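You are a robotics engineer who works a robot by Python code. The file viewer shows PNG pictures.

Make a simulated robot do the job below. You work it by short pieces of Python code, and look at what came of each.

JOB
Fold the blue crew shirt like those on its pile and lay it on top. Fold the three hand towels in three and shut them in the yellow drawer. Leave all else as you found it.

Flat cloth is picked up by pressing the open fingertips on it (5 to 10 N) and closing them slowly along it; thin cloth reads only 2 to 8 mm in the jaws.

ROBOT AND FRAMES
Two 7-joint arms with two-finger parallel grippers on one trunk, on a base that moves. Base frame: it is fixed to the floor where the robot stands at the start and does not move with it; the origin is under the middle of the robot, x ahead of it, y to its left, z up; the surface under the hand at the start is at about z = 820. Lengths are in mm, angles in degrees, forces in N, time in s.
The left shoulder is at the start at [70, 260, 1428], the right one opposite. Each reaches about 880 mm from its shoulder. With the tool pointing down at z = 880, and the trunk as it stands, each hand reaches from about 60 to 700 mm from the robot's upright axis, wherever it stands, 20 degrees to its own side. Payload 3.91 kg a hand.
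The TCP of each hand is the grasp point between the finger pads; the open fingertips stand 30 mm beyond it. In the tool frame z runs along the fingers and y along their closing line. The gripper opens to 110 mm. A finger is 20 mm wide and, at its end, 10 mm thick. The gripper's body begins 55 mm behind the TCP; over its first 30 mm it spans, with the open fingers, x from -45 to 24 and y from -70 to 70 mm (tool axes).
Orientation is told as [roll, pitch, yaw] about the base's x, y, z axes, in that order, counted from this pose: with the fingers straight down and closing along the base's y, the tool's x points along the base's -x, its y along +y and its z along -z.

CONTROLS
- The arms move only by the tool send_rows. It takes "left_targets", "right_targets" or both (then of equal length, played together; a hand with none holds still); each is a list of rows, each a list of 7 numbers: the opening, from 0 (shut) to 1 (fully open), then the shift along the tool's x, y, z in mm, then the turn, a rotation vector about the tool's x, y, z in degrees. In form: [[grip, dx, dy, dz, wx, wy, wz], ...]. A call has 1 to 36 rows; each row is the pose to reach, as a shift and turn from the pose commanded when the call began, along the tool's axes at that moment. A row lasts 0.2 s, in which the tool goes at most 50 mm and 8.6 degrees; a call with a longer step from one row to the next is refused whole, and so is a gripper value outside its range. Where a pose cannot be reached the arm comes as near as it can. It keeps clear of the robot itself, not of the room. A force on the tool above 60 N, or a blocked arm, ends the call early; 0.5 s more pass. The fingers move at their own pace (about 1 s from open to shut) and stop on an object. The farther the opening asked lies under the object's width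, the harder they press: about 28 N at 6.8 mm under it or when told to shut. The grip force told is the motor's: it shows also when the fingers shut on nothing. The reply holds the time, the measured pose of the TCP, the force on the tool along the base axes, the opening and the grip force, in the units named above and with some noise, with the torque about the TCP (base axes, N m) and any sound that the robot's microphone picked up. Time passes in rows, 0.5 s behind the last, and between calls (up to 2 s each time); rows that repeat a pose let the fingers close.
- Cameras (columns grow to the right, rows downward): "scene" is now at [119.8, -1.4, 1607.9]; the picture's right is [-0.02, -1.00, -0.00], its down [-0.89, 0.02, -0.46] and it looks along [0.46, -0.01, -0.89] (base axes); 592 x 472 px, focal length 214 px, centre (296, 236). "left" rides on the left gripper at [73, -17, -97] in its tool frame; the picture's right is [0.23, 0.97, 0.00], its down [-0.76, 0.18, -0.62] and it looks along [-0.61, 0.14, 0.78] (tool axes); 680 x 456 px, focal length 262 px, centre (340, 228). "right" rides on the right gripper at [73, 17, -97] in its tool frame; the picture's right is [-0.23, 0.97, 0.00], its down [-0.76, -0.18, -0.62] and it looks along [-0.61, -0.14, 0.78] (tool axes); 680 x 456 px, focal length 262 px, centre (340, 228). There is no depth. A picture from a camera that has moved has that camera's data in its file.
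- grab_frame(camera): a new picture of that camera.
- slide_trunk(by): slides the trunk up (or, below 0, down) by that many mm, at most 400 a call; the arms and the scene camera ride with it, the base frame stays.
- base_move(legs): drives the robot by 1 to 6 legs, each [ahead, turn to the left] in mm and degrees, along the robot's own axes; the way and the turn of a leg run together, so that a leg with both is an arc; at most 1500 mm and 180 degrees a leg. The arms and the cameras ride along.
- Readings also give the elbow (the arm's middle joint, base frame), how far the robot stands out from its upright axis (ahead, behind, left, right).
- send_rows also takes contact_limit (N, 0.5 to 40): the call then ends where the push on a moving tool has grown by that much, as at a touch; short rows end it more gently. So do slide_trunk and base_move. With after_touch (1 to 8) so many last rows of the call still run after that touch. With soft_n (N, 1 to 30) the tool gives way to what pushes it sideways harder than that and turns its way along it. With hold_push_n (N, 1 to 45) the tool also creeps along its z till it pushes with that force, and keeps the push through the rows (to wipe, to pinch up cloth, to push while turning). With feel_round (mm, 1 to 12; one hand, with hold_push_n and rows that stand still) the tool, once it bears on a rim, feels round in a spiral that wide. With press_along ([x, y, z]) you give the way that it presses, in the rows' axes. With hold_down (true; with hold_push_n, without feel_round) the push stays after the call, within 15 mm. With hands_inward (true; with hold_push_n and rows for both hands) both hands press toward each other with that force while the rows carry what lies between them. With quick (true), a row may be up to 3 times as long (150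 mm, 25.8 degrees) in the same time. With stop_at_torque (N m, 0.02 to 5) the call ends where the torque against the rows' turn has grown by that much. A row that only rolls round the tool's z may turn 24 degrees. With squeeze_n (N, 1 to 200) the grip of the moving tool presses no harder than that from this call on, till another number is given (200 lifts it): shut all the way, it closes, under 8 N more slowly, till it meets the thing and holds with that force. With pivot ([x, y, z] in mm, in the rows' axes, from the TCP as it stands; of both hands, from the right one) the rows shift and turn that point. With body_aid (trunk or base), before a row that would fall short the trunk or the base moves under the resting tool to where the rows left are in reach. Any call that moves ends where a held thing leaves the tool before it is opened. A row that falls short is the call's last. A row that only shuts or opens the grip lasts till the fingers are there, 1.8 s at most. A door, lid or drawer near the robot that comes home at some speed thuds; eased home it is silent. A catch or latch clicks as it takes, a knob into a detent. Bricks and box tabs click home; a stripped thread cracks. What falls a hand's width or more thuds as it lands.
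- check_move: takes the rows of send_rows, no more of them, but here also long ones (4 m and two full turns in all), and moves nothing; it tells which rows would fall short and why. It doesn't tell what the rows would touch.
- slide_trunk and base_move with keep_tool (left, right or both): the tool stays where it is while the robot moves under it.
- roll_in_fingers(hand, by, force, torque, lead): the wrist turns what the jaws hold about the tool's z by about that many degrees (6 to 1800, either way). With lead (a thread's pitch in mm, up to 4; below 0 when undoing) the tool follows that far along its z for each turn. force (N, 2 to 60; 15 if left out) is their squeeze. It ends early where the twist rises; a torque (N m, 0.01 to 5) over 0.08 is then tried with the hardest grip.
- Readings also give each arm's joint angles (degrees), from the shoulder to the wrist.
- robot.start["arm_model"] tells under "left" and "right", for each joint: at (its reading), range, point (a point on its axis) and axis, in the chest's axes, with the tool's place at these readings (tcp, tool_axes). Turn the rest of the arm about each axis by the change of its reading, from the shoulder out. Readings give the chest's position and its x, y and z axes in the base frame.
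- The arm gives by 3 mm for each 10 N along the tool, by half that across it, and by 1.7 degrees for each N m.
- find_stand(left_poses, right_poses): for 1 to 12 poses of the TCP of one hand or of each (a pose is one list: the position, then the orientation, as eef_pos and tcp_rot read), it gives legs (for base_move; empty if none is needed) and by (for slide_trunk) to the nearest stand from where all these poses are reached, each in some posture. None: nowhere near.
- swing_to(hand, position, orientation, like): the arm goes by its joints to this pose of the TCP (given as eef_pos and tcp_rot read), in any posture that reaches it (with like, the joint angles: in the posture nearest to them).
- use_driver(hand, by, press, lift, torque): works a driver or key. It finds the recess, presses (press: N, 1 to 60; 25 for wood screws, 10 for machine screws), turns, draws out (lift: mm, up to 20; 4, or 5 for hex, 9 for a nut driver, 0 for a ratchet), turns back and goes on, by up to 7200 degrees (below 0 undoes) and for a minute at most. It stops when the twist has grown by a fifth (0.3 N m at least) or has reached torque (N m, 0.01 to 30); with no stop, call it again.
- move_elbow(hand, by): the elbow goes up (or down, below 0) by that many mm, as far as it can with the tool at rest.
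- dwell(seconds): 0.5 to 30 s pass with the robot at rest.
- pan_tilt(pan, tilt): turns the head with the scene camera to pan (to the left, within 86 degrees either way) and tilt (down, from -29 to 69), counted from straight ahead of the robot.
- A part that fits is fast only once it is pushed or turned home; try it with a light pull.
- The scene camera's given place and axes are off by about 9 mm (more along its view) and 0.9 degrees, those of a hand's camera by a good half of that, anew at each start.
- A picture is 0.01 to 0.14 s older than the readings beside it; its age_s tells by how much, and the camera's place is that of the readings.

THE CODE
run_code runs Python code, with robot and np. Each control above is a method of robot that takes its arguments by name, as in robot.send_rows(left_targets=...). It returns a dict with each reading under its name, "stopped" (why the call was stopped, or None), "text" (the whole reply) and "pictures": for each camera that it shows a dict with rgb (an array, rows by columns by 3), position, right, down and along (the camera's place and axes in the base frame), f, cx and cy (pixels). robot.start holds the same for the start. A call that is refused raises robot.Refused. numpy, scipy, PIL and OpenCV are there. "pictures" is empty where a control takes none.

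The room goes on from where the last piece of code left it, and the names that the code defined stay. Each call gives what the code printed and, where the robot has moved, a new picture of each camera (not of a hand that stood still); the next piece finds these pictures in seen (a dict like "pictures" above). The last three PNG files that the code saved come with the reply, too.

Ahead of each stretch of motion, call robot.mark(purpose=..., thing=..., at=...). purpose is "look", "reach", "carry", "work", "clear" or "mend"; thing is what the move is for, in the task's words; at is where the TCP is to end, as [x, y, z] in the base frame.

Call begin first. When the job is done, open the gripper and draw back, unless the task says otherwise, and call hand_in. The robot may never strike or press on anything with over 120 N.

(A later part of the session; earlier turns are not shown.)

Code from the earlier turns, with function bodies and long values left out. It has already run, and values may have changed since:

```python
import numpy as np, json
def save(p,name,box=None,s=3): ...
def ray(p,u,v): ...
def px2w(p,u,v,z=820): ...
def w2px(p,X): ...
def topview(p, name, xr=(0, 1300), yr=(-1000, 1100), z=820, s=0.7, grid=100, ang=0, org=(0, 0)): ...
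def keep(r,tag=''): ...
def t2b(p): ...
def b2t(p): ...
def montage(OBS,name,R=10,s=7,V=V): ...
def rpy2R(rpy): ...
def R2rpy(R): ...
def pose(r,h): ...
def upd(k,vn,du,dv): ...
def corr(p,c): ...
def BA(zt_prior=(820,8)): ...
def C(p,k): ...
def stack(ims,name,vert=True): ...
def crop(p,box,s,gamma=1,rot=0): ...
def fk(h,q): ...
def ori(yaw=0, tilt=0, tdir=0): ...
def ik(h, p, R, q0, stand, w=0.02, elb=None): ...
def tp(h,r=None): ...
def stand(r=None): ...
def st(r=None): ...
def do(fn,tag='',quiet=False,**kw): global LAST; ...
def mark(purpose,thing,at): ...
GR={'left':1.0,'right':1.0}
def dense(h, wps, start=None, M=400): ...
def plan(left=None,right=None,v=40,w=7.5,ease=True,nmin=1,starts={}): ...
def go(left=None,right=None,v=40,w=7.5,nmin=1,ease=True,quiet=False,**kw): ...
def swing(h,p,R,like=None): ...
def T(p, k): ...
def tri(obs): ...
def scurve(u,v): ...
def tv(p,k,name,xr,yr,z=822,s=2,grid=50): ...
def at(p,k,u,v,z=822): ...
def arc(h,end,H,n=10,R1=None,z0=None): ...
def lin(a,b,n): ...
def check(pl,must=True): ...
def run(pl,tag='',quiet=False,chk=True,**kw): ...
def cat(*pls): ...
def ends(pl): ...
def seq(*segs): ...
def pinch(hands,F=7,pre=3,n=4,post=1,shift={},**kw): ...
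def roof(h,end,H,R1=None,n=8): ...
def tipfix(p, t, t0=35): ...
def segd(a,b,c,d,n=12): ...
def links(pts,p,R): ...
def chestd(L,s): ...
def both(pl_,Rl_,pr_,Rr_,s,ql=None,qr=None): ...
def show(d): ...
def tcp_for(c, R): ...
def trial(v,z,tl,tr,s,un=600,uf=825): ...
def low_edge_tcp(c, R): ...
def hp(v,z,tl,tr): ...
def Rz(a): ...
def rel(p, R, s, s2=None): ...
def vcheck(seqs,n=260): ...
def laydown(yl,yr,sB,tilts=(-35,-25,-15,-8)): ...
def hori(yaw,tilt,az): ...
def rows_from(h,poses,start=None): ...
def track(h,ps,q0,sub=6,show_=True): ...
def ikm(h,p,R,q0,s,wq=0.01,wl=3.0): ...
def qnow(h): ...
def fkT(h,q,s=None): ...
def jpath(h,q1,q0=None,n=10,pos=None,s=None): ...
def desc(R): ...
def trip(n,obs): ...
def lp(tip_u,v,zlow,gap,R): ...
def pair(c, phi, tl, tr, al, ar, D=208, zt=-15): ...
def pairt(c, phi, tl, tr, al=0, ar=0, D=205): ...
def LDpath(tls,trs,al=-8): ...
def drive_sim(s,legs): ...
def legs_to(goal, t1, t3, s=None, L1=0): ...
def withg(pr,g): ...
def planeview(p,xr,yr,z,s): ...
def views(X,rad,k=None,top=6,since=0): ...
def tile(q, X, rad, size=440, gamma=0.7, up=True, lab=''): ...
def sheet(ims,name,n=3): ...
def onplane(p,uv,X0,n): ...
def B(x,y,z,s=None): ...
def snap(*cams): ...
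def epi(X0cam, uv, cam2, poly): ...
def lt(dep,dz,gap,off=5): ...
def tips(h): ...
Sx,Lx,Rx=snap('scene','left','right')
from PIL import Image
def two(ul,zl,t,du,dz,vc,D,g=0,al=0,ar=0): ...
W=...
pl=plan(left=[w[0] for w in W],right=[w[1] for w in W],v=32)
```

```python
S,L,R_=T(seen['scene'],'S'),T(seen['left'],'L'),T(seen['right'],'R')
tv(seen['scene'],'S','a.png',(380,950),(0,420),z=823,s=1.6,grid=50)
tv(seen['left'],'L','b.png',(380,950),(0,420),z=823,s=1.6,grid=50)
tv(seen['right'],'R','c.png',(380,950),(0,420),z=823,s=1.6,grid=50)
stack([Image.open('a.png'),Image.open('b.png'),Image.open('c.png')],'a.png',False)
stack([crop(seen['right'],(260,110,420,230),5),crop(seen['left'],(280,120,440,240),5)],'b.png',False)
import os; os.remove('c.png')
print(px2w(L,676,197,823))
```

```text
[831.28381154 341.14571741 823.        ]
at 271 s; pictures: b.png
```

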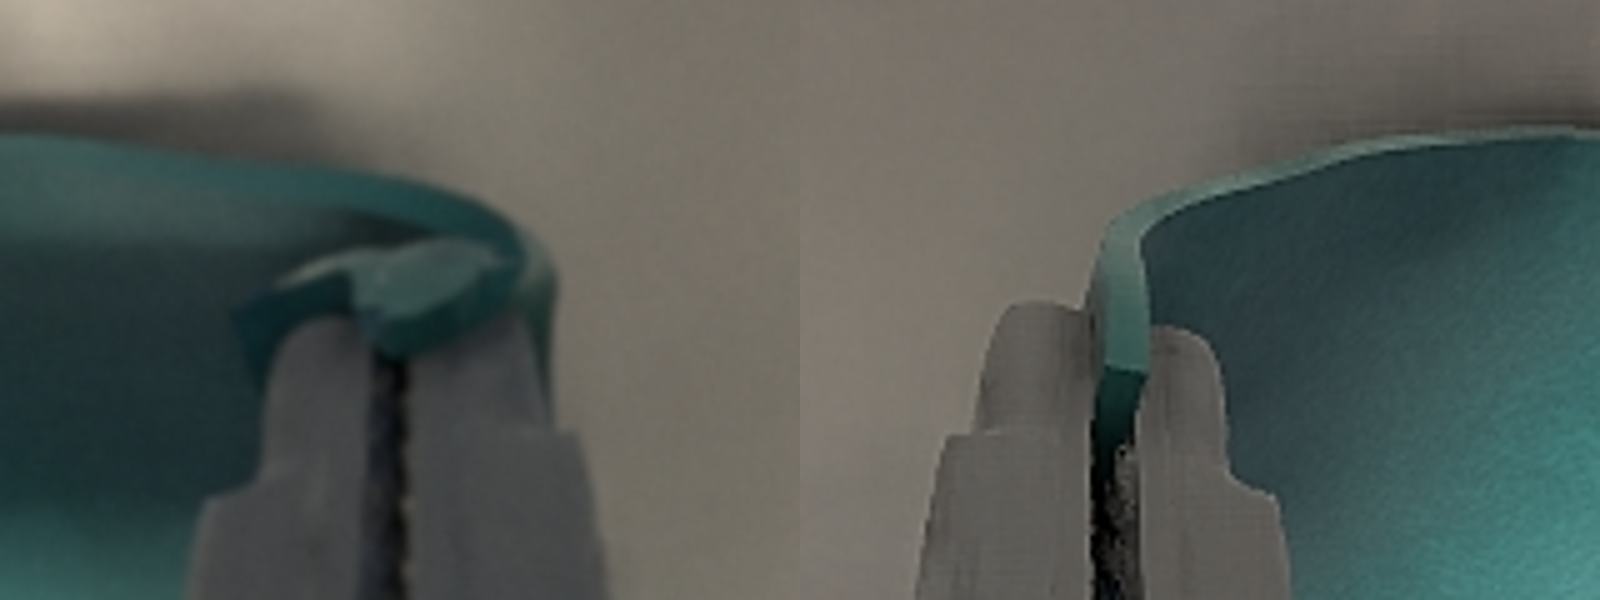

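View a.png

```text
The path a.png is not an absolute path, it should start with `/`. Maybe you meant /a.png?
```

```python
ims=[]
for k,c in (('scene','S'),('left','L'),('right','R')):
    tv(seen[k],c,'t.png',(380,950),(0,420),z=823,s=1.5,grid=50); ims.append(Image.open('t.png').copy())
stack(ims,'t.png',False)
```

```text
at 271 s; pictures: t.png
```

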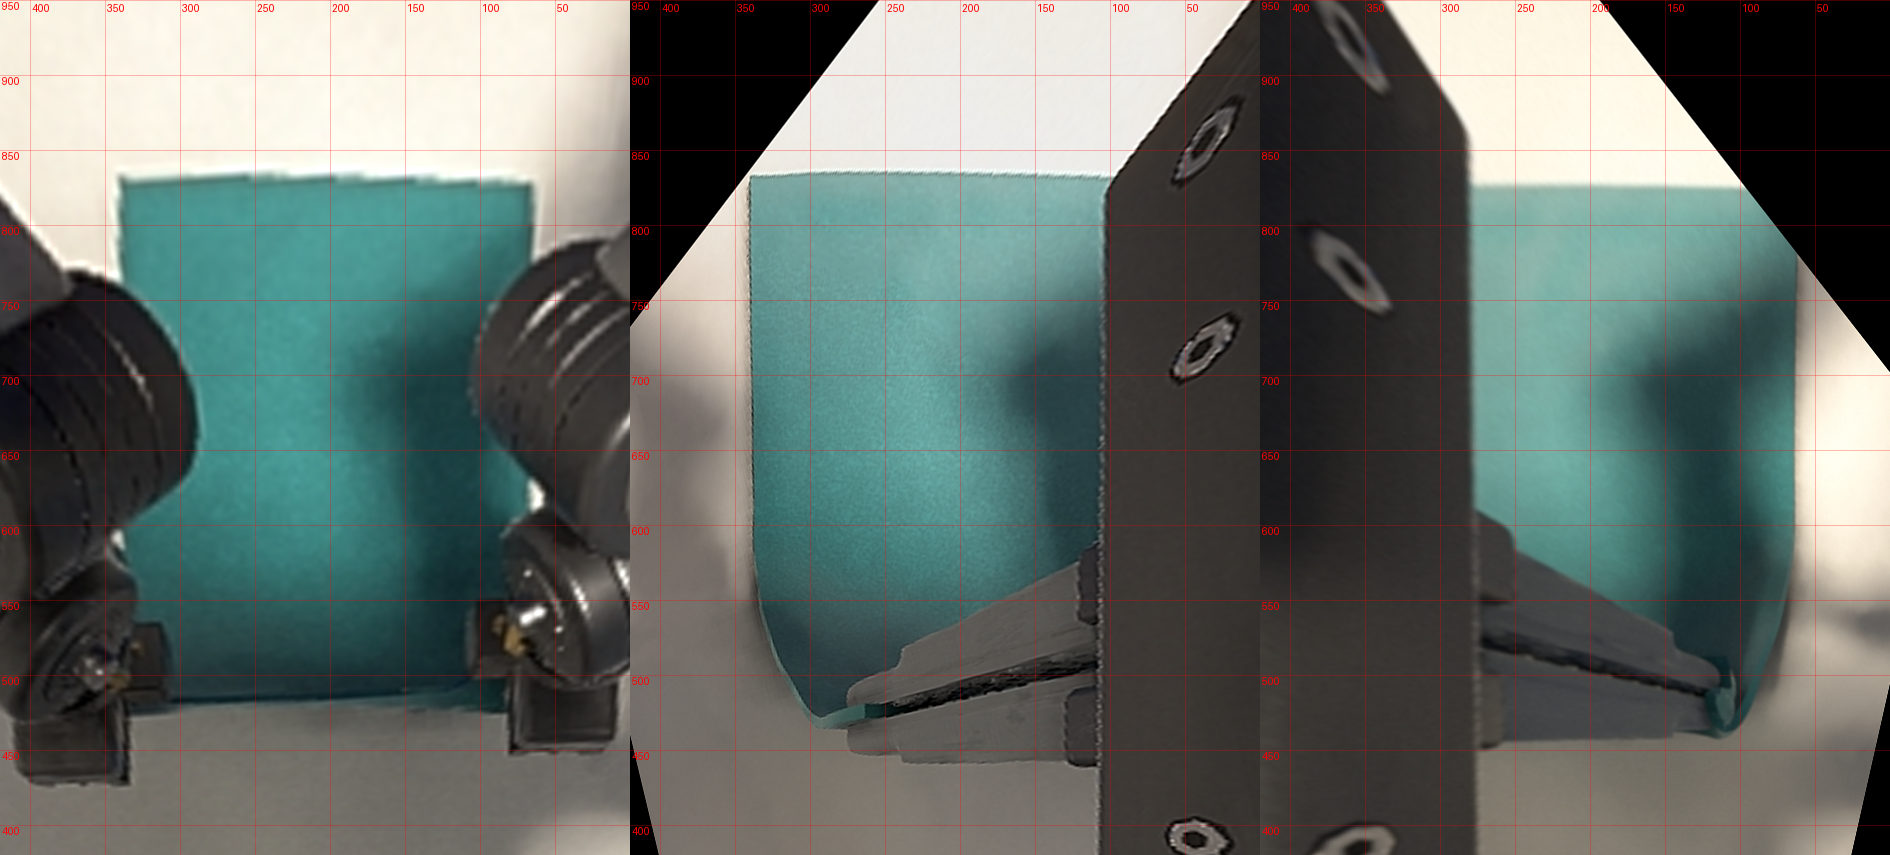

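```python
def onv(cam,uv,v0):
    d=cam['along']+cam['right']*(uv[0]-cam['cx'])/cam['f']+cam['down']*(uv[1]-cam['cy'])/cam['f']
    t=(v0-cam['position'][1])/d[1]; return cam['position']+t*d
def trace(cam,pts,v0):
    X=np.array([onv(cam,p,v0) for p in pts]); print(X.round(0).tolist()); l=np.linalg.norm(np.diff(X,axis=0),axis=1).sum(); print('len',l); return X
trace(L,[(676,197),(560,171),(470,151),(440,146),(400,148),(370,156),(352,161),(345,168),(345,194)],340)
trace(R_,[(0,184),(100,165),(180,145),(230,137),(280,141),(330,146),(355,154),(364,166)],63)
stack([crop(seen['right'],(0,100,420,240),3.5),crop(seen['left'],(260,100,680,240),3.5)],'t.png',True)
```

```text
[[839.0, 340.0, 819.0], [677.0, 340.0, 829.0], [575.0, 340.0, 836.0], [542.0, 340.0, 842.0], [499.0, 340.0, 872.0], [472.0, 340.0, 901.0], [459.0, 340.0, 915.0], [455.0, 340.0, 927.0], [454.0, 340.0, 956.0]]
len 450.06897508557427
[[788.0, 63.0, 818.0], [666.0, 63.0, 835.0], [597.0, 63.0, 832.0], [551.0, 63.0, 843.0], [507.0, 63.0, 877.0], [477.0, 63.0, 901.0], [465.0, 63.0, 917.0], [462.0, 63.0, 930.0]]
len 367.02381182900535
at 271 s; pictures: t.png
```

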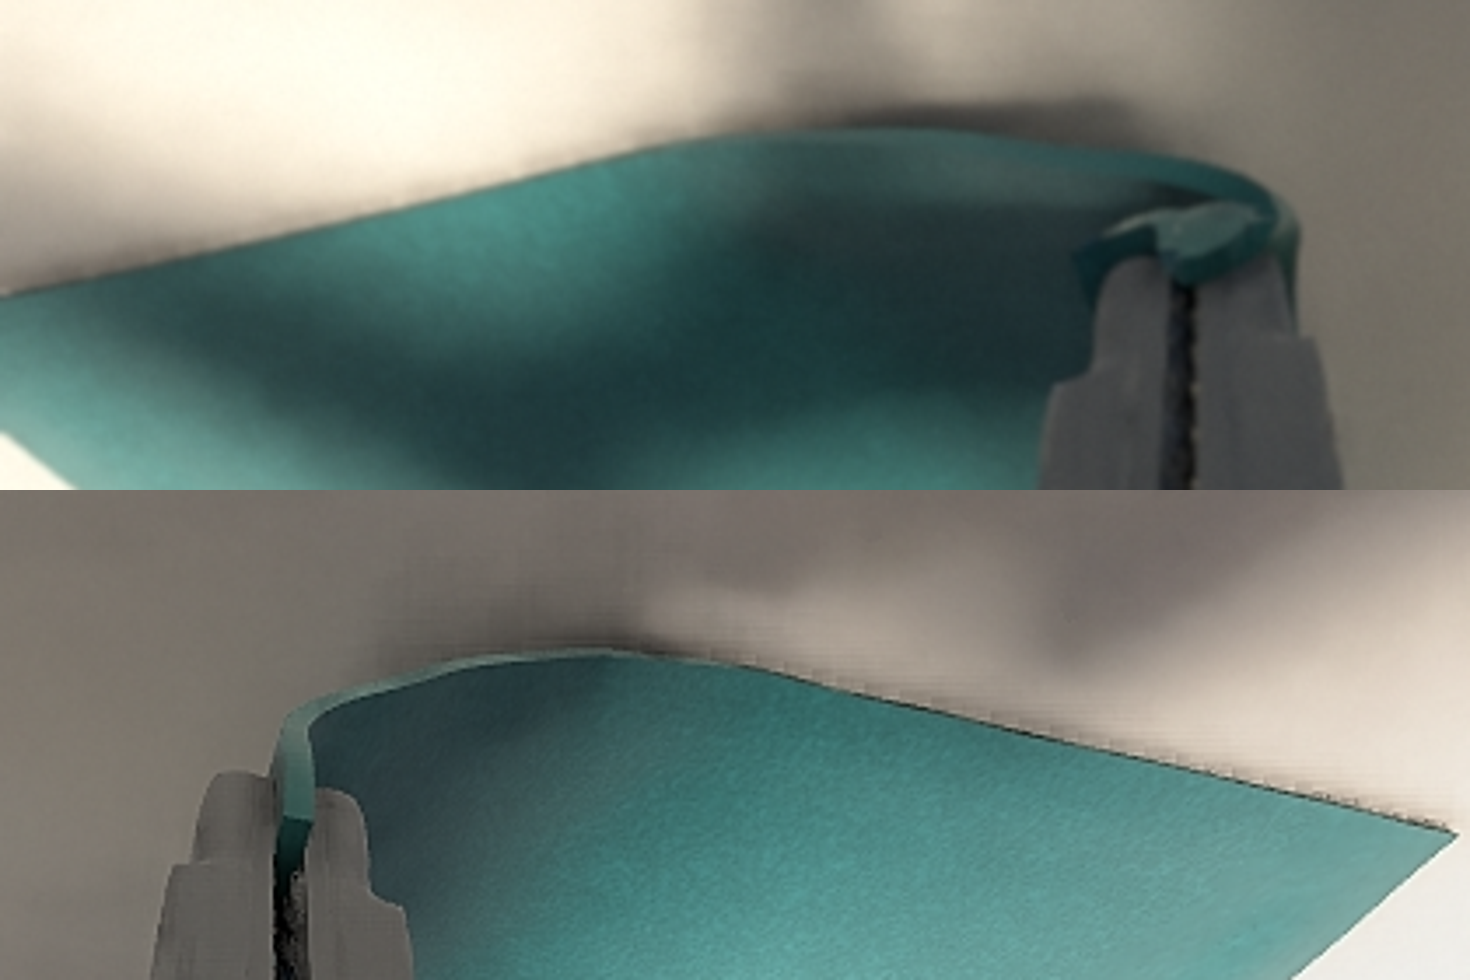

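```python
def wp(h,u,v,z,t,g=0,az=0):
    R=hori(-90 if h=='left' else 90,t,az); return (tcp_for([u,v,z],R),R,g)
Lw=[wp('left',490,323,930,-3),wp('left',530,323,918,-8),wp('left',570,323,895,-12),wp('left',610,323,865,-15),wp('left',642,323,836,-15)]
Rw=[wp('right',503,86,900,-2),wp('right',530,86,886,-5),wp('right',556,86,869,-8),wp('right',584,86,852,-10),wp('right',609,86,836,-10)]
mark('work','teal hand towel',Lw[-1][0])
r=go(left=Lw,right=Rw,v=25)
```

```text
check n=11: every row is in reach
t 274.0 stopped None stand [ 188.   209.3   -0.5 1379. ]
  left [648.7 322.5 864.9] [-15.2  -0.2 -90.4] F [-2.2  0.2  2.4] gap 3.0 gf 27.7 elb [ 625.  481. 1273.] q [76.0, 6.0, -126.0, 74.0, -56.0, 11.0, 70.0]
  right [613.7  86.1 865.6] [10.   0.  89.8] F [-0.   0.6  0. ] gap 2.5 gf 27.6 elb [ 617.  -95. 1270.] q [76.0, 10.0, -123.0, 86.0, -56.0, -2.0, 77.0]
   left joints allow a turn about the tool's z of: [250.0, -120.0] | right joints allow a turn about the tool's z of: [110.0, -260.0] | stops so far: 1
at 274 s; pictures: scene, right, left
```

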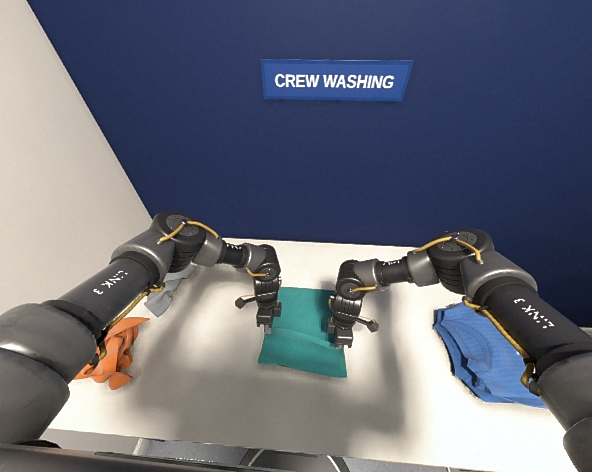

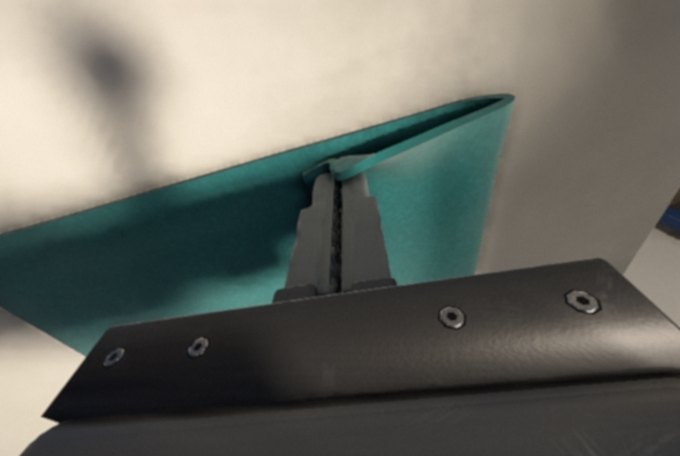

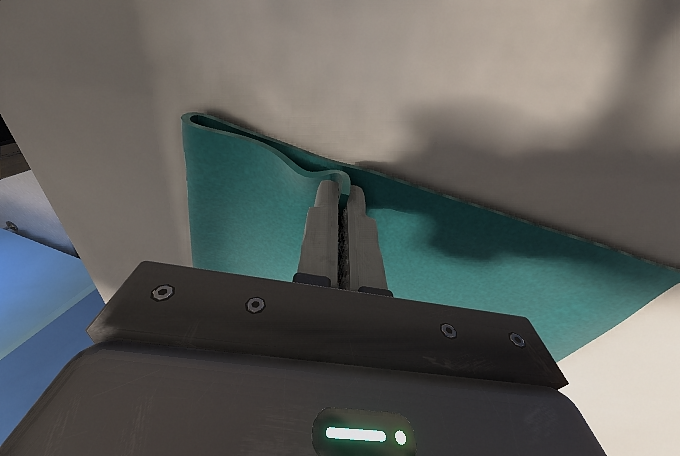

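```python
def tv3(xr,yr,z=826,s=1.5,keys=('scene','left','right'),src=None):
    src=src or seen; ims=[]
    for k in keys:
        tv(src[k],k[0].upper(),'t.png',xr,yr,z=z,s=s,grid=50); ims.append(Image.open('t.png').copy())
    stack(ims,'t.png',False)
tv3((460,900),(0,420),z=828)
```

```text
at 274 s; pictures: t.png
```

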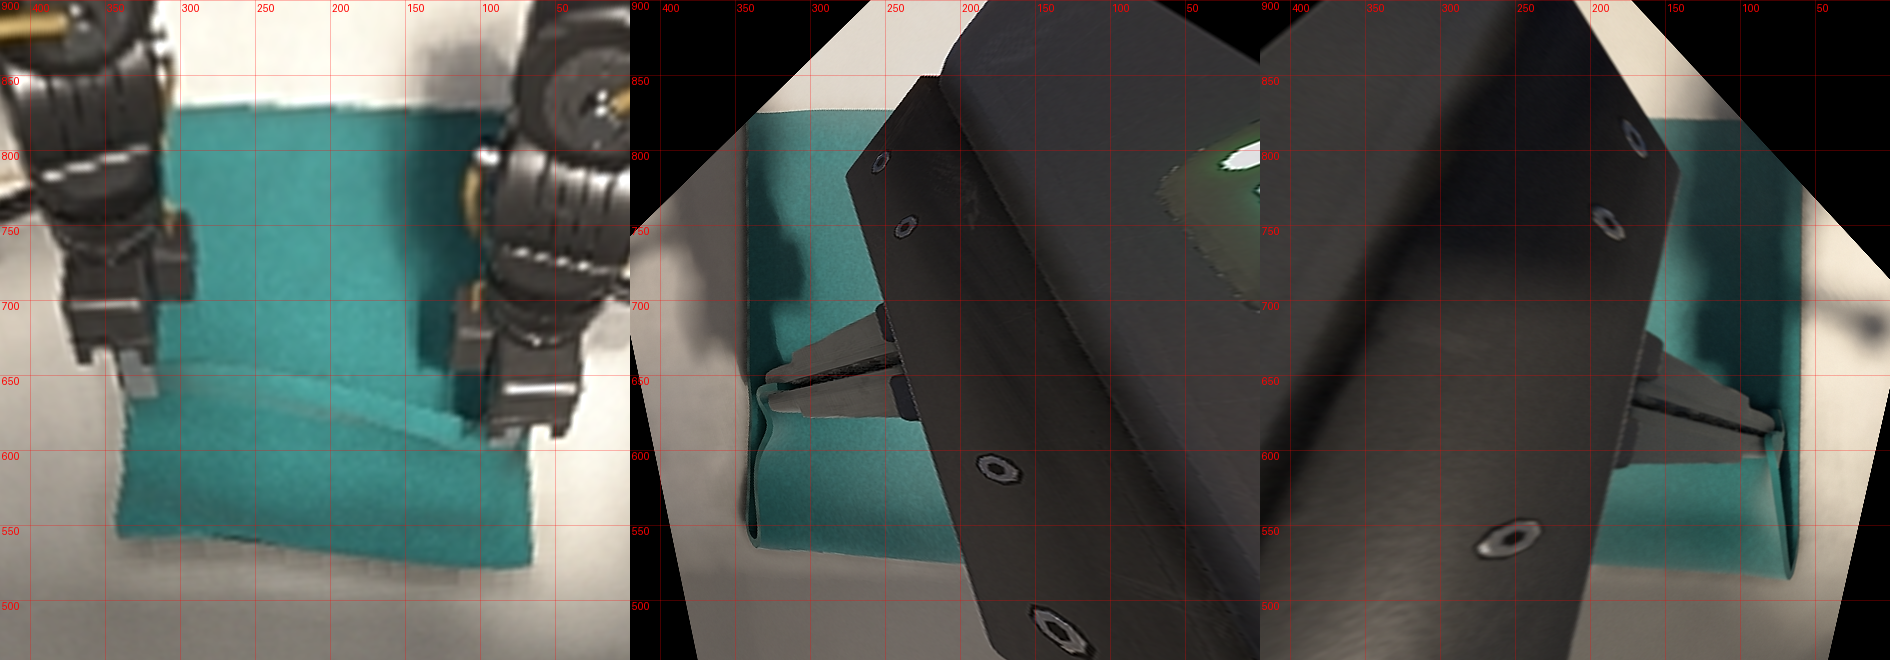

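```python
mark('work','teal hand towel',[630,324,864])
p1=dict(left=[wp('left',631,324,836,-15)],right=[wp('right',626,82,836,-10)],v=10,ease=False)
p2=dict(left=[wp('left',645,324,838,-12,0.3)],right=[wp('right',640,82,837,-8,0.3)],v=4,ease=False)
p3=dict(left=[wp('left',705,324,837,-3,0.32),wp('left',760,326,845,2,0.39),wp('left',805,327,835,2,0.39)],right=[wp('right',705,80,836,-2,0.32),wp('right',760,77,845,2,0.39),wp('right',802,76,835,2,0.39)],v=25)
r=run(seq(p1,p2,p3))
```

```text
check n=14: every row is in reach
t 278.6 stopped None stand [ 188.9  209.1   -0.5 1378.4]
  left [804.9 329.3 863.8] [  1.9   0.3 -89.8] F [-0.3  0.5 -0.6] gap 41.7 gf 0.0 elb [ 618.  426. 1255.] q [74.0, -2.0, -126.0, 40.0, -53.0, 13.0, 53.0]
  right [801.8  77.  863.8] [-1.8  0.  90. ] F [-0.1 -0.  -0.2] gap 44.0 gf 0.0 elb [ 615.  -18. 1258.] q [74.0, -2.0, -129.0, 41.0, -51.0, 14.0, 54.0]
   left joints allow a turn about the tool's z of: [240.0, -290.0] | right joints allow a turn about the tool's z of: [290.0, -240.0] | stops so far: 1
at 279 s; pictures: scene, right, left
```

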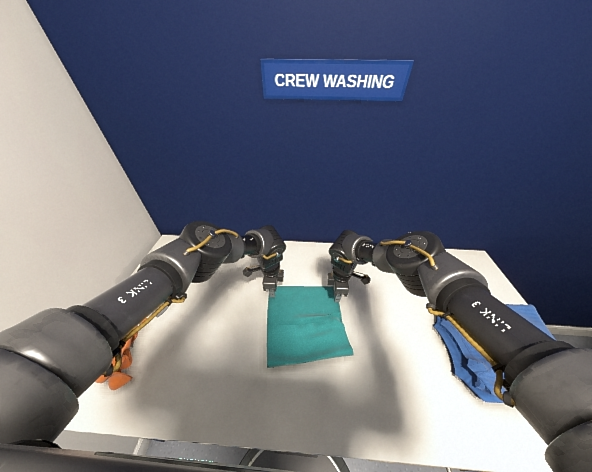

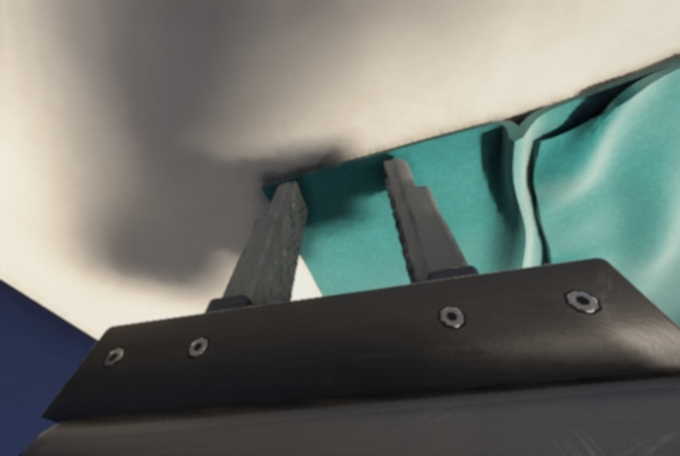

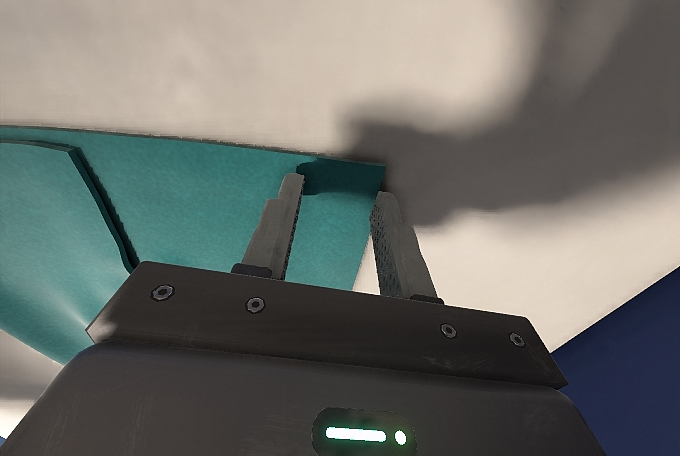

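```python
tv3((460,900),(-20,400),z=826)
stack([crop(seen['right'],(380,20,680,330),3),crop(seen['scene'],(250,270,370,380),8.4)],'b.png',False)
```

```text
at 279 s; pictures: t.png, b.png
```

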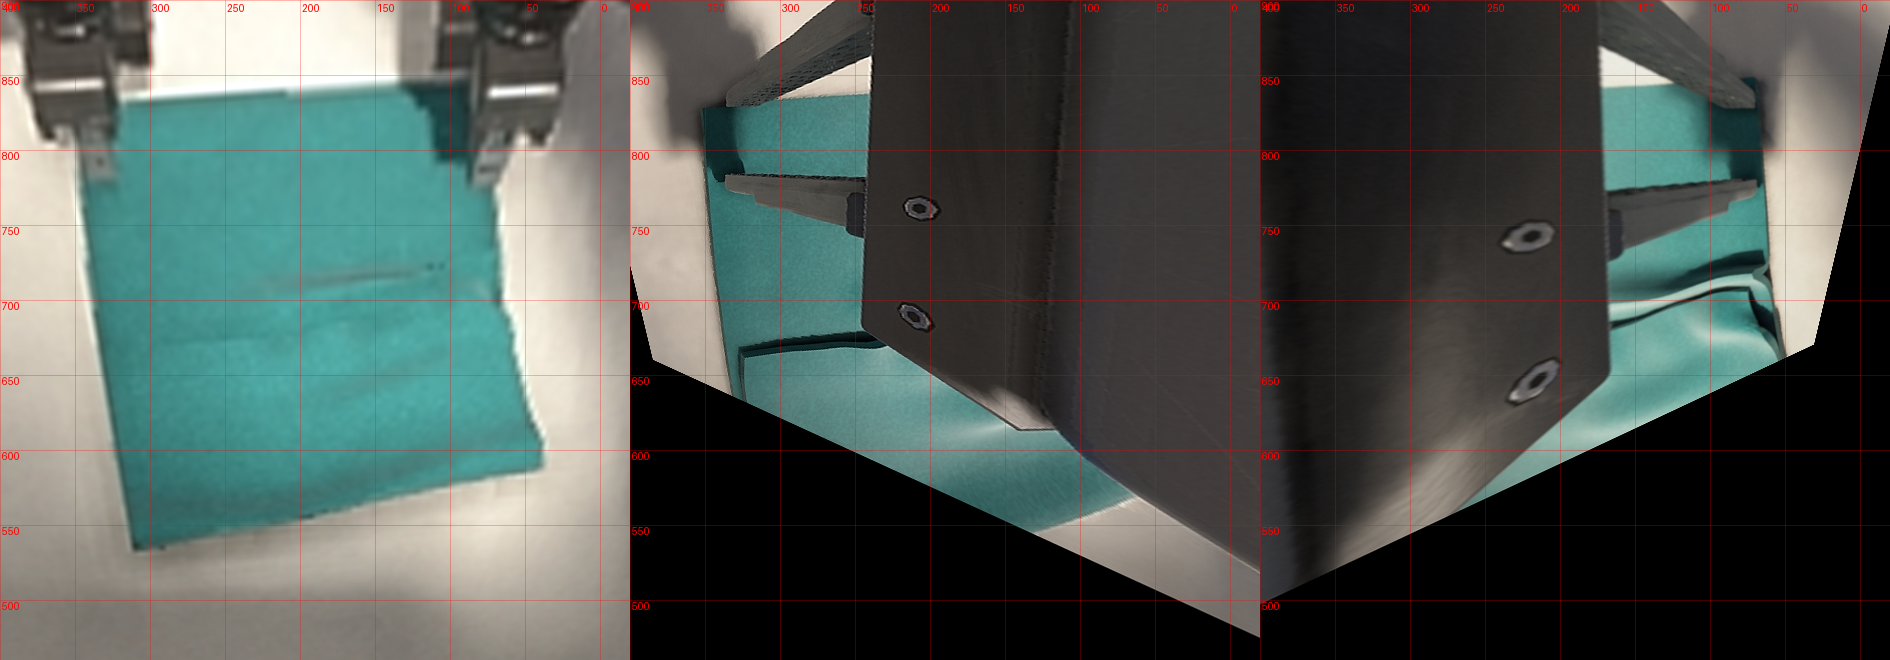

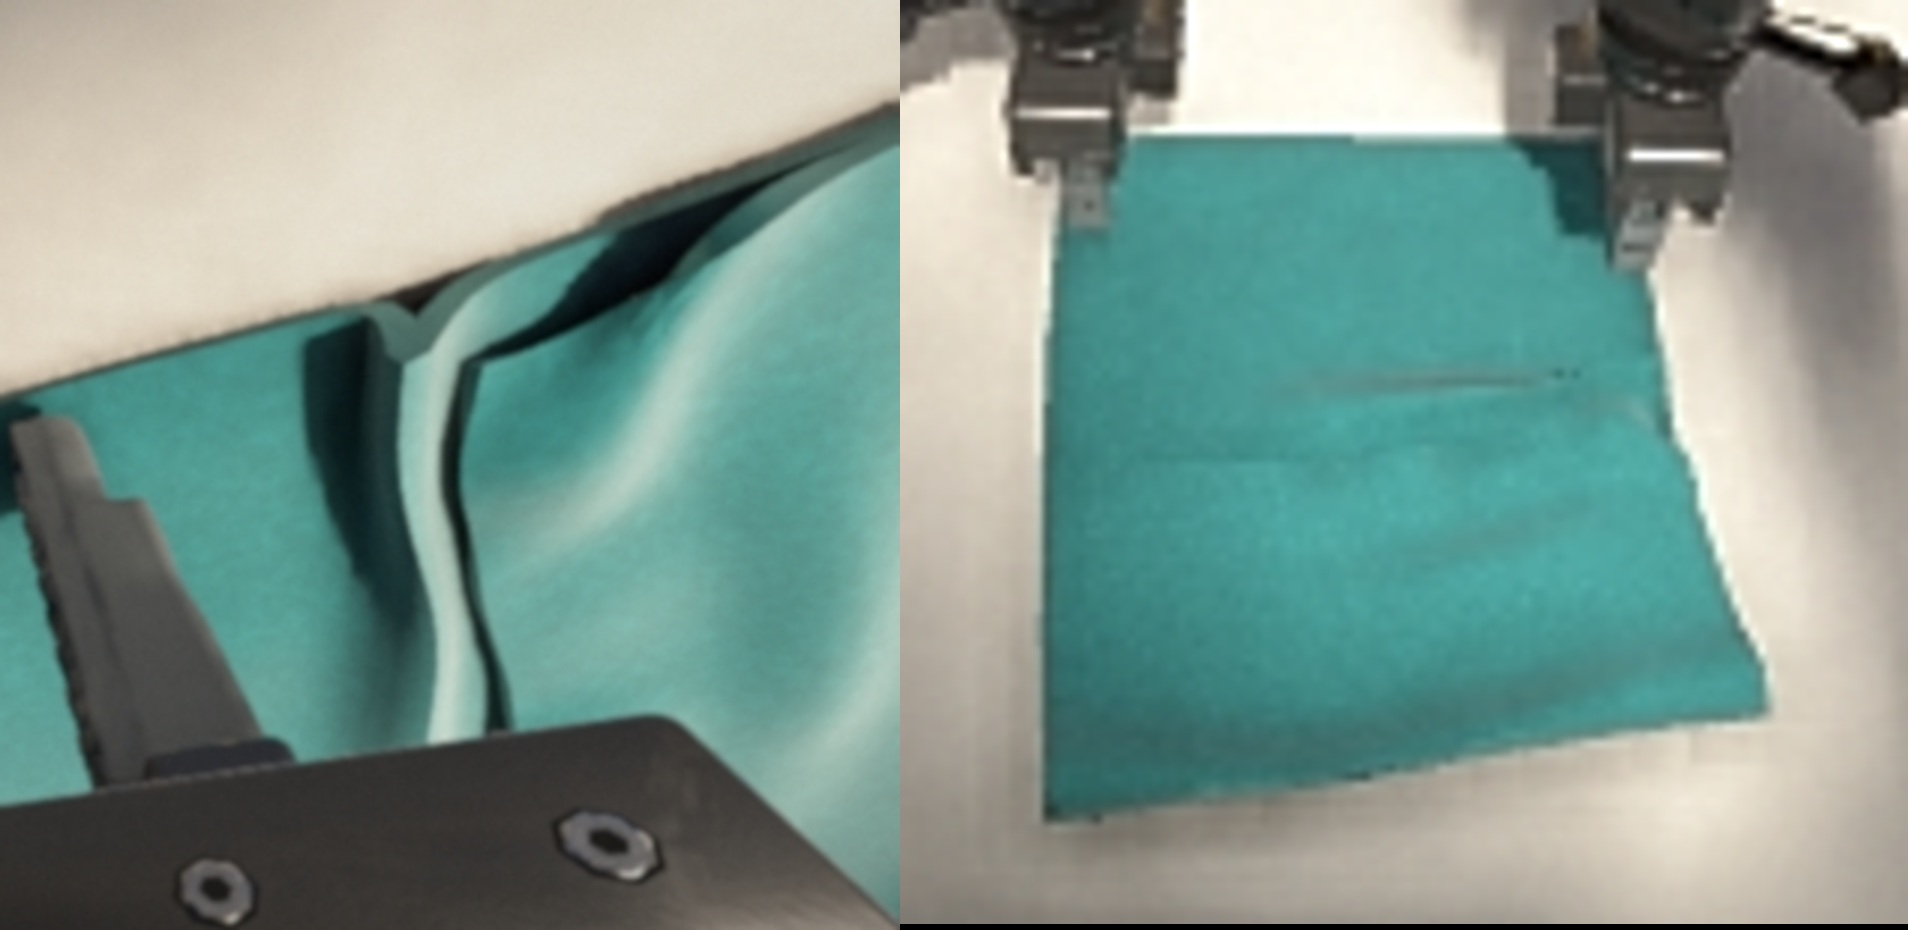

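```python
mark('reach','teal hand towel',[805,335,858])
go(left=[wp('left',804,335,828,1,0.39,5)],right=[wp('right',822,81,828,1,0.39,5)],v=15,ease=False)
r=pinch(['left','right'],F=6,pre=2,n=6,post=2,shift={'left':(-19,-1.7,0),'right':(-19,-1.7,0)})
```

```text
check n=2: every row is in reach
t 279.6 stopped None stand [ 189.   208.3   -0.5 1378.9]
  left [803.4 335.  858.3] [  0.8  -0.1 -85. ] F [-0.3  0.1 -0.4] gap 41.7 gf 0.0 elb [ 615.  427. 1248.] q [72.0, -2.0, -126.0, 37.0, -53.0, 14.0, 55.0]
  right [821.3  79.7 858. ] [-0.8 -0.2 95.2] F [-0.  -0.2 -0.1] gap 41.1 gf 0.0 elb [ 592.   35. 1226.] q [69.0, -11.0, -141.0, 19.0, -48.0, 32.0, 46.0]
   left joints allow a turn about the tool's z of: [240.0, -290.0] | right joints allow a turn about the tool's z of: [130.0, -230.0] | stops so far: 1
t 281.8 stopped None stand [ 187.8  209.3   -0.5 1378.9]
  left [785.8 333.1 853.8] [  1.1  -0.2 -85.1] F [1.2 0.3 6.2] gap 3.6 gf 27.9 elb [ 618.  445. 1250.] q [73.0, 1.0, -123.0, 45.0, -53.0, 8.0, 58.0]
  right [802.8  79.2 854.2] [-1.4 -0.2 95.1] F [1.6 0.6 5.7] gap 0.0 gf 3.2 elb [ 607.   -4. 1241.] q [71.0, -4.0, -127.0, 34.0, -53.0, 16.0, 44.0]
   left joints allow a turn about the tool's z of: [250.0, -280.0] | right joints allow a turn about the tool's z of: [150.0, -230.0] | stops so far: 1
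at 282 s; pictures: scene, right, left
```

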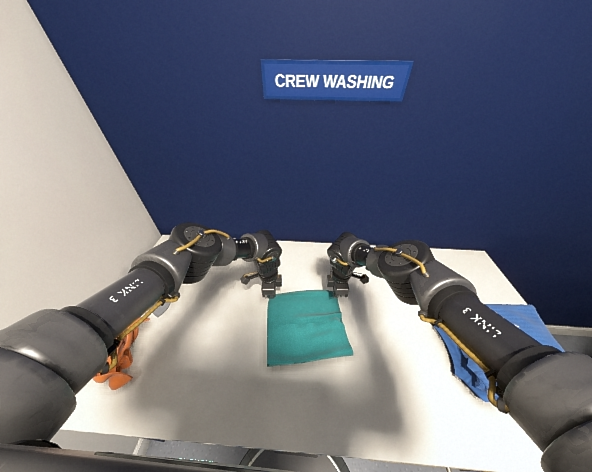

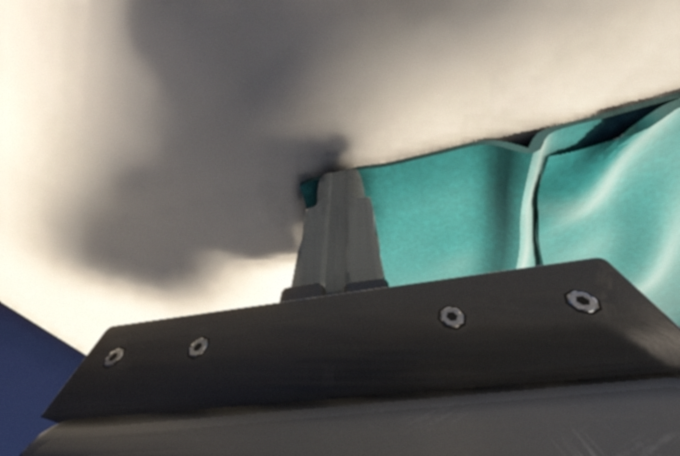

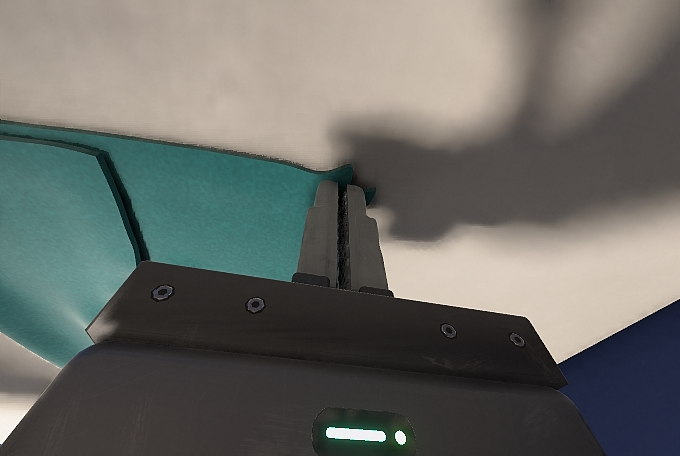

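```python
mark('mend','teal hand towel',[858,86,854])
do('slide_trunk',by=-110,keep_tool='both')
p,R=tp('right')
pl=plan(right=[(p+[56,7,0],R,0)],v=14,ease=False)
r=run(pl,hold_push_n=4)
```

```text
t 284.0 stopped None stand [ 187.5  209.1   -0.5 1270.4]
  left [784.5 333.1 854.1] [  1.3  -0.3 -85.1] F [ 0.8 -0.7  4.4] gap 3.6 gf 28.2 elb [ 638.  492. 1222.] q [85.0, 8.0, -116.0, 66.0, -62.0, 5.0, 66.0]
  right [802.4  79.2 854.4] [-1.3 -0.2 95.1] F [-0.2  1.1  4.7] gap 0.0 gf 3.7 elb [ 632.  -60. 1219.] q [84.0, 5.0, -118.0, 58.0, -62.0, 9.0, 51.0]
   stops so far: 1
check n=5: every row is in reach
t 285.5 stopped None stand [ 187.7  209.2   -0.5 1270.9]
  left [784.5 333.  853.9] [  1.2  -0.4 -85.1] F [ 0.6 -0.5  5.5] gap 3.6 gf 27.7 elb [ 637.  491. 1222.] q [85.0, 8.0, -116.0, 66.0, -62.0, 5.0, 66.0]
  right [857.1  86.5 854.2] [-1.  -0.3 95.2] F [-1.8  1.8  4.1] gap 0.0 gf 3.6 elb [ 615.   37. 1184.] q [80.0, -11.0, -136.0, 21.0, -59.0, 35.0, 41.0]
   right joints allow a turn about the tool's z of: [130.0, -230.0] | stops so far: 1
at 286 s; pictures: scene, right
```

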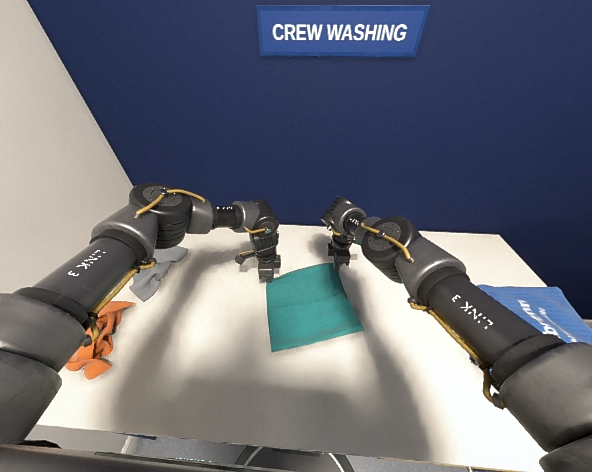

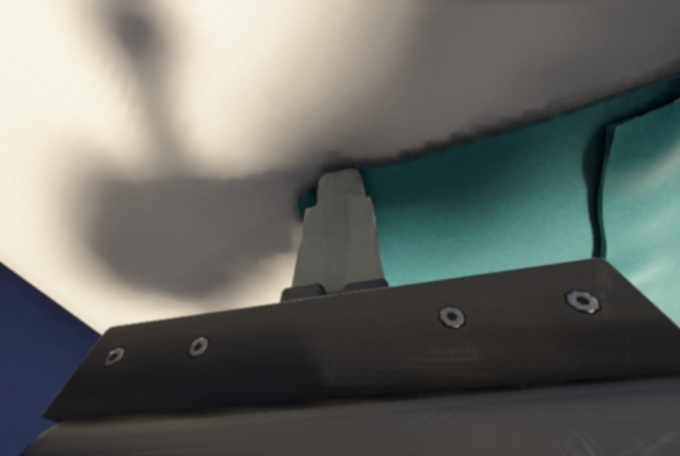

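```python
seen['left']=robot.grab_frame(camera='left')['pictures']['left']
tv3((480,920),(-20,400),z=826)
stack([crop(seen['right'],(280,20,680,330),2.5),crop(seen['scene'],(250,250,380,360),7)],'b.png',False)
```

```text
at 286 s; pictures: t.png, b.png
```

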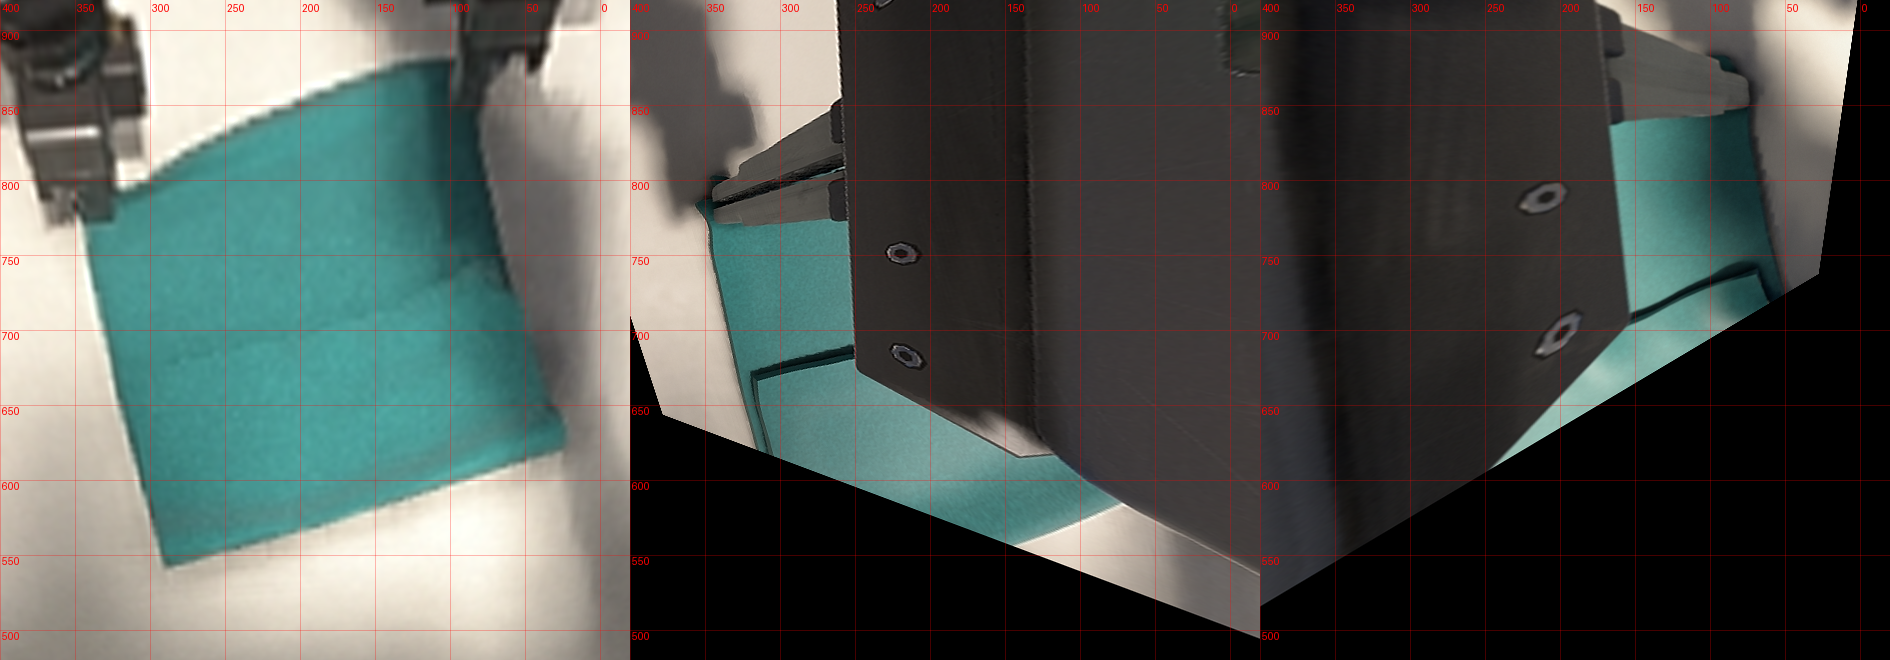

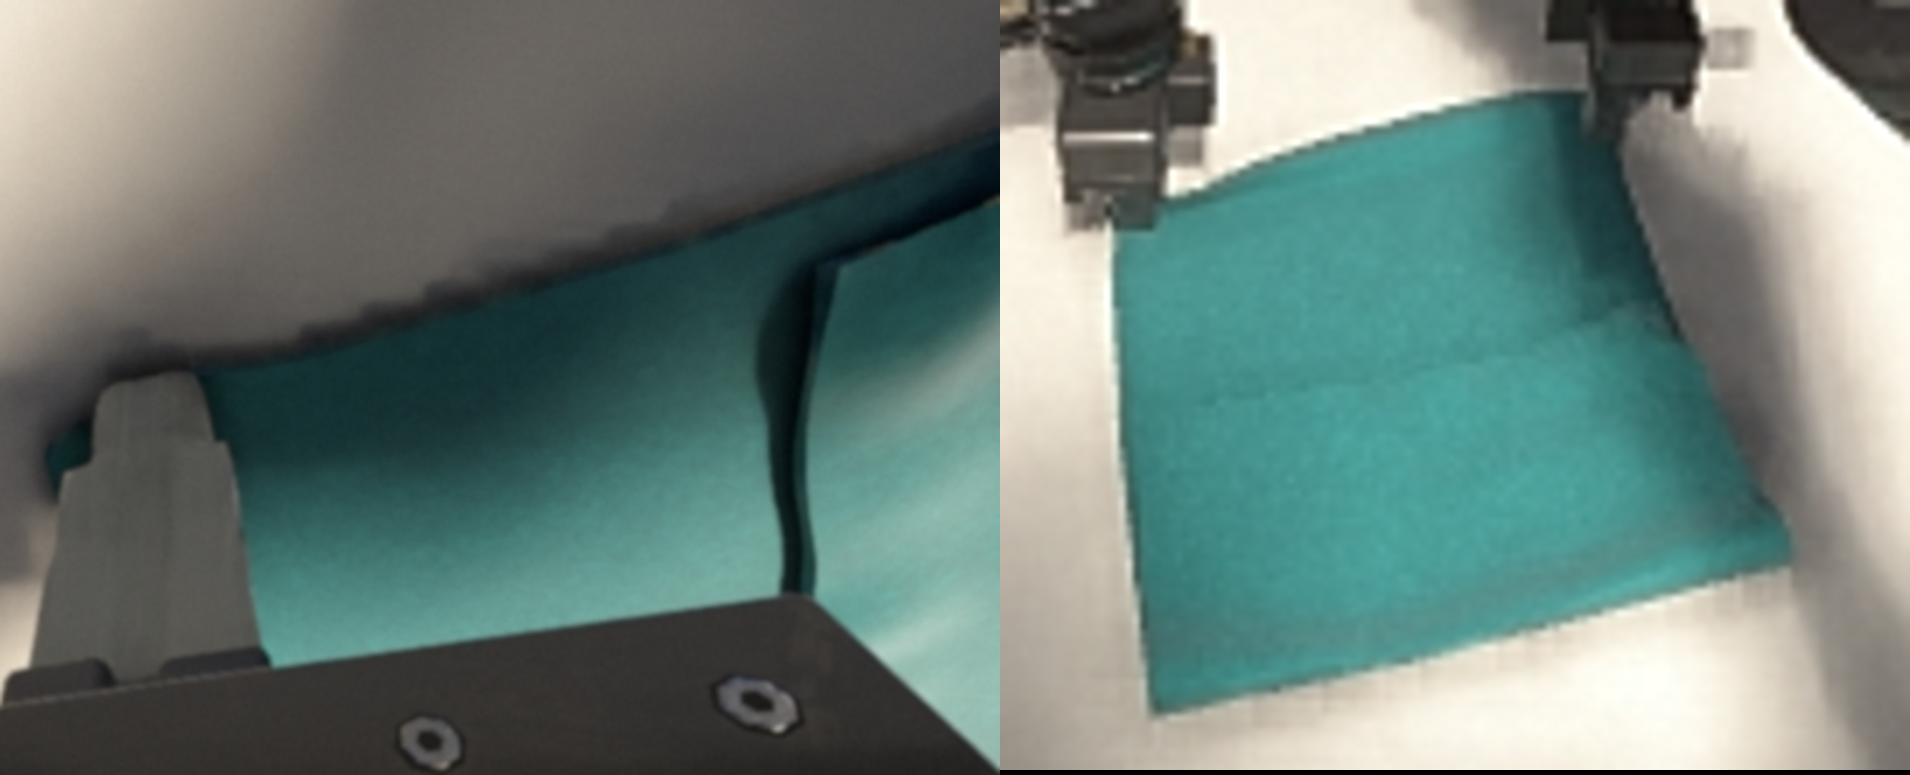

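```python
mark('mend','teal hand towel',[850,91,854])
r=run(seq(dict(right=[wp('right',856,88,833,1,0.0,8)],v=10,ease=False),dict(right=[wp('right',851,91,833,1,0.42,12)],v=3,w=3,ease=False,nmin=3),dict(right=[wp('right',850,91,828,1,0.42,12)],ease=False)))
r=pinch(['right'],F=8,pre=4,n=6,post=2,shift={'right':(-20,-4.3,0)})
```

```text
check n=5: every row is in reach
t 287.1 stopped None stand [ 188.1  208.9   -0.5 1269.3]
  left [784.6 333.  853.8] [  1.1  -0.3 -85.1] F [-0.2 -0.7  6. ] gap 3.6 gf 27.7 elb [ 638.  492. 1222.] q [85.0, 8.0, -116.0, 66.0, -62.0, 5.0, 66.0]
  right [850.2  89.7 856.8] [ -1.2   0.3 101.7] F [ 0.1 -0.2  0.1] gap 45.9 gf 0.0 elb [ 622.   19. 1200.] q [82.0, -8.0, -130.0, 30.0, -60.0, 27.0, 36.0]
   right joints allow a turn about the tool's z of: [150.0, -220.0] | stops so far: 1
t 289.7 stopped None stand [ 187.6  208.9   -0.5 1269.3]
  left [784.5 333.1 853.9] [  1.2  -0.3 -85.1] F [ 0.6 -0.1  5.6] gap 3.6 gf 28.0 elb [ 638.  492. 1222.] q [85.0, 8.0, -116.0, 66.0, -62.0, 5.0, 66.0]
  right [831.2  85.8 853.5] [ -1.3   0.3 101.8] F [2.1 0.6 7.6] gap 4.0 gf 28.0 elb [ 629.  -18. 1211.] q [84.0, -2.0, -122.0, 43.0, -61.0, 17.0, 39.0]
   right joints allow a turn about the tool's z of: [170.0, -230.0] | stops so far: 1
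at 290 s; pictures: scene, right
```

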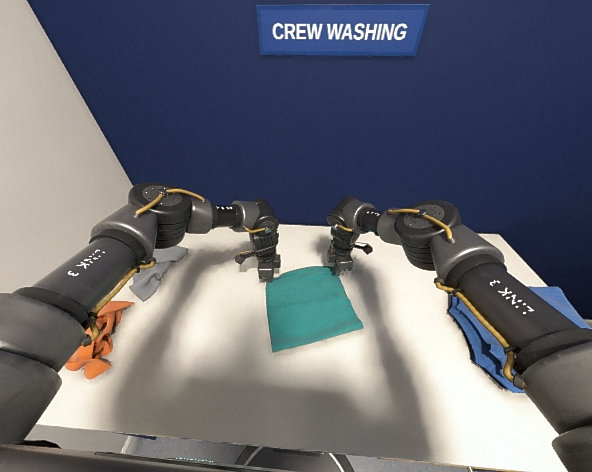

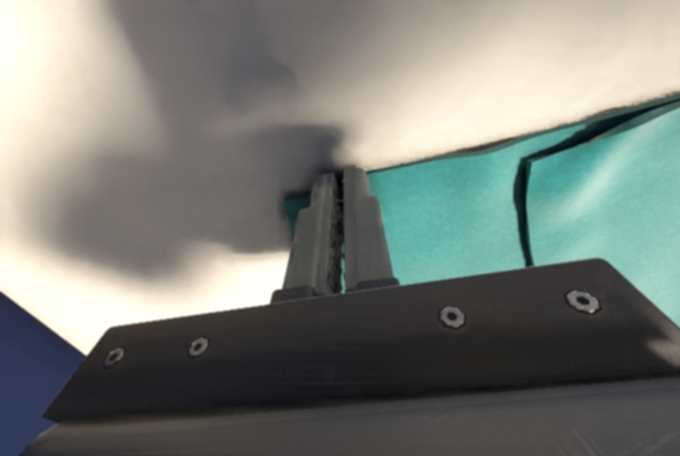

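```python
d=np.array([np.cos(np.radians(15)),np.sin(np.radians(15)),0])
tl,tr=tips('left'),tips('right')
def wq(h,t0,s,z,t,az,g=0):
    q=t0+d*s; return wp(h,q[0],q[1],z,t,g,az)
Lw=[wq('left',tl,-18,850,2,7),wq('left',tl,-50,885,4,10),wq('left',tl,-95,915,8,13)]
Rw=[wq('right',tr,-18,850,2,12),wq('right',tr,-50,885,4,13),wq('right',tr,-95,912,8,14)]
mark('work','teal hand towel',Lw[-1][0])
r=go(left=Lw,right=Rw,v=25)
```

```text
check n=7: every row is in reach
t 291.6 stopped None stand [ 189.   209.    -0.5 1272. ]
  left [690.3 307.7 942.1] [  7.6   0.  -76.8] F [-0.1 -0.1 -0.3] gap 3.4 gf 28.2 elb [ 637.  517. 1291.] q [95.0, 12.0, -111.0, 103.0, -71.0, -8.0, 104.0]
  right [736.3  60.  937.5] [ -7.6   0.2 103.7] F [ 0.4  0.  -0.2] gap 3.9 gf 27.6 elb [ 621. -153. 1280.] q [93.0, 19.0, -110.0, 95.0, -67.0, -6.0, 61.0]
   left joints allow a turn about the tool's z of: [280.0, -70.0] | right joints allow a turn about the tool's z of: [110.0, -240.0] | stops so far: 1
at 292 s; pictures: scene, right, left
```

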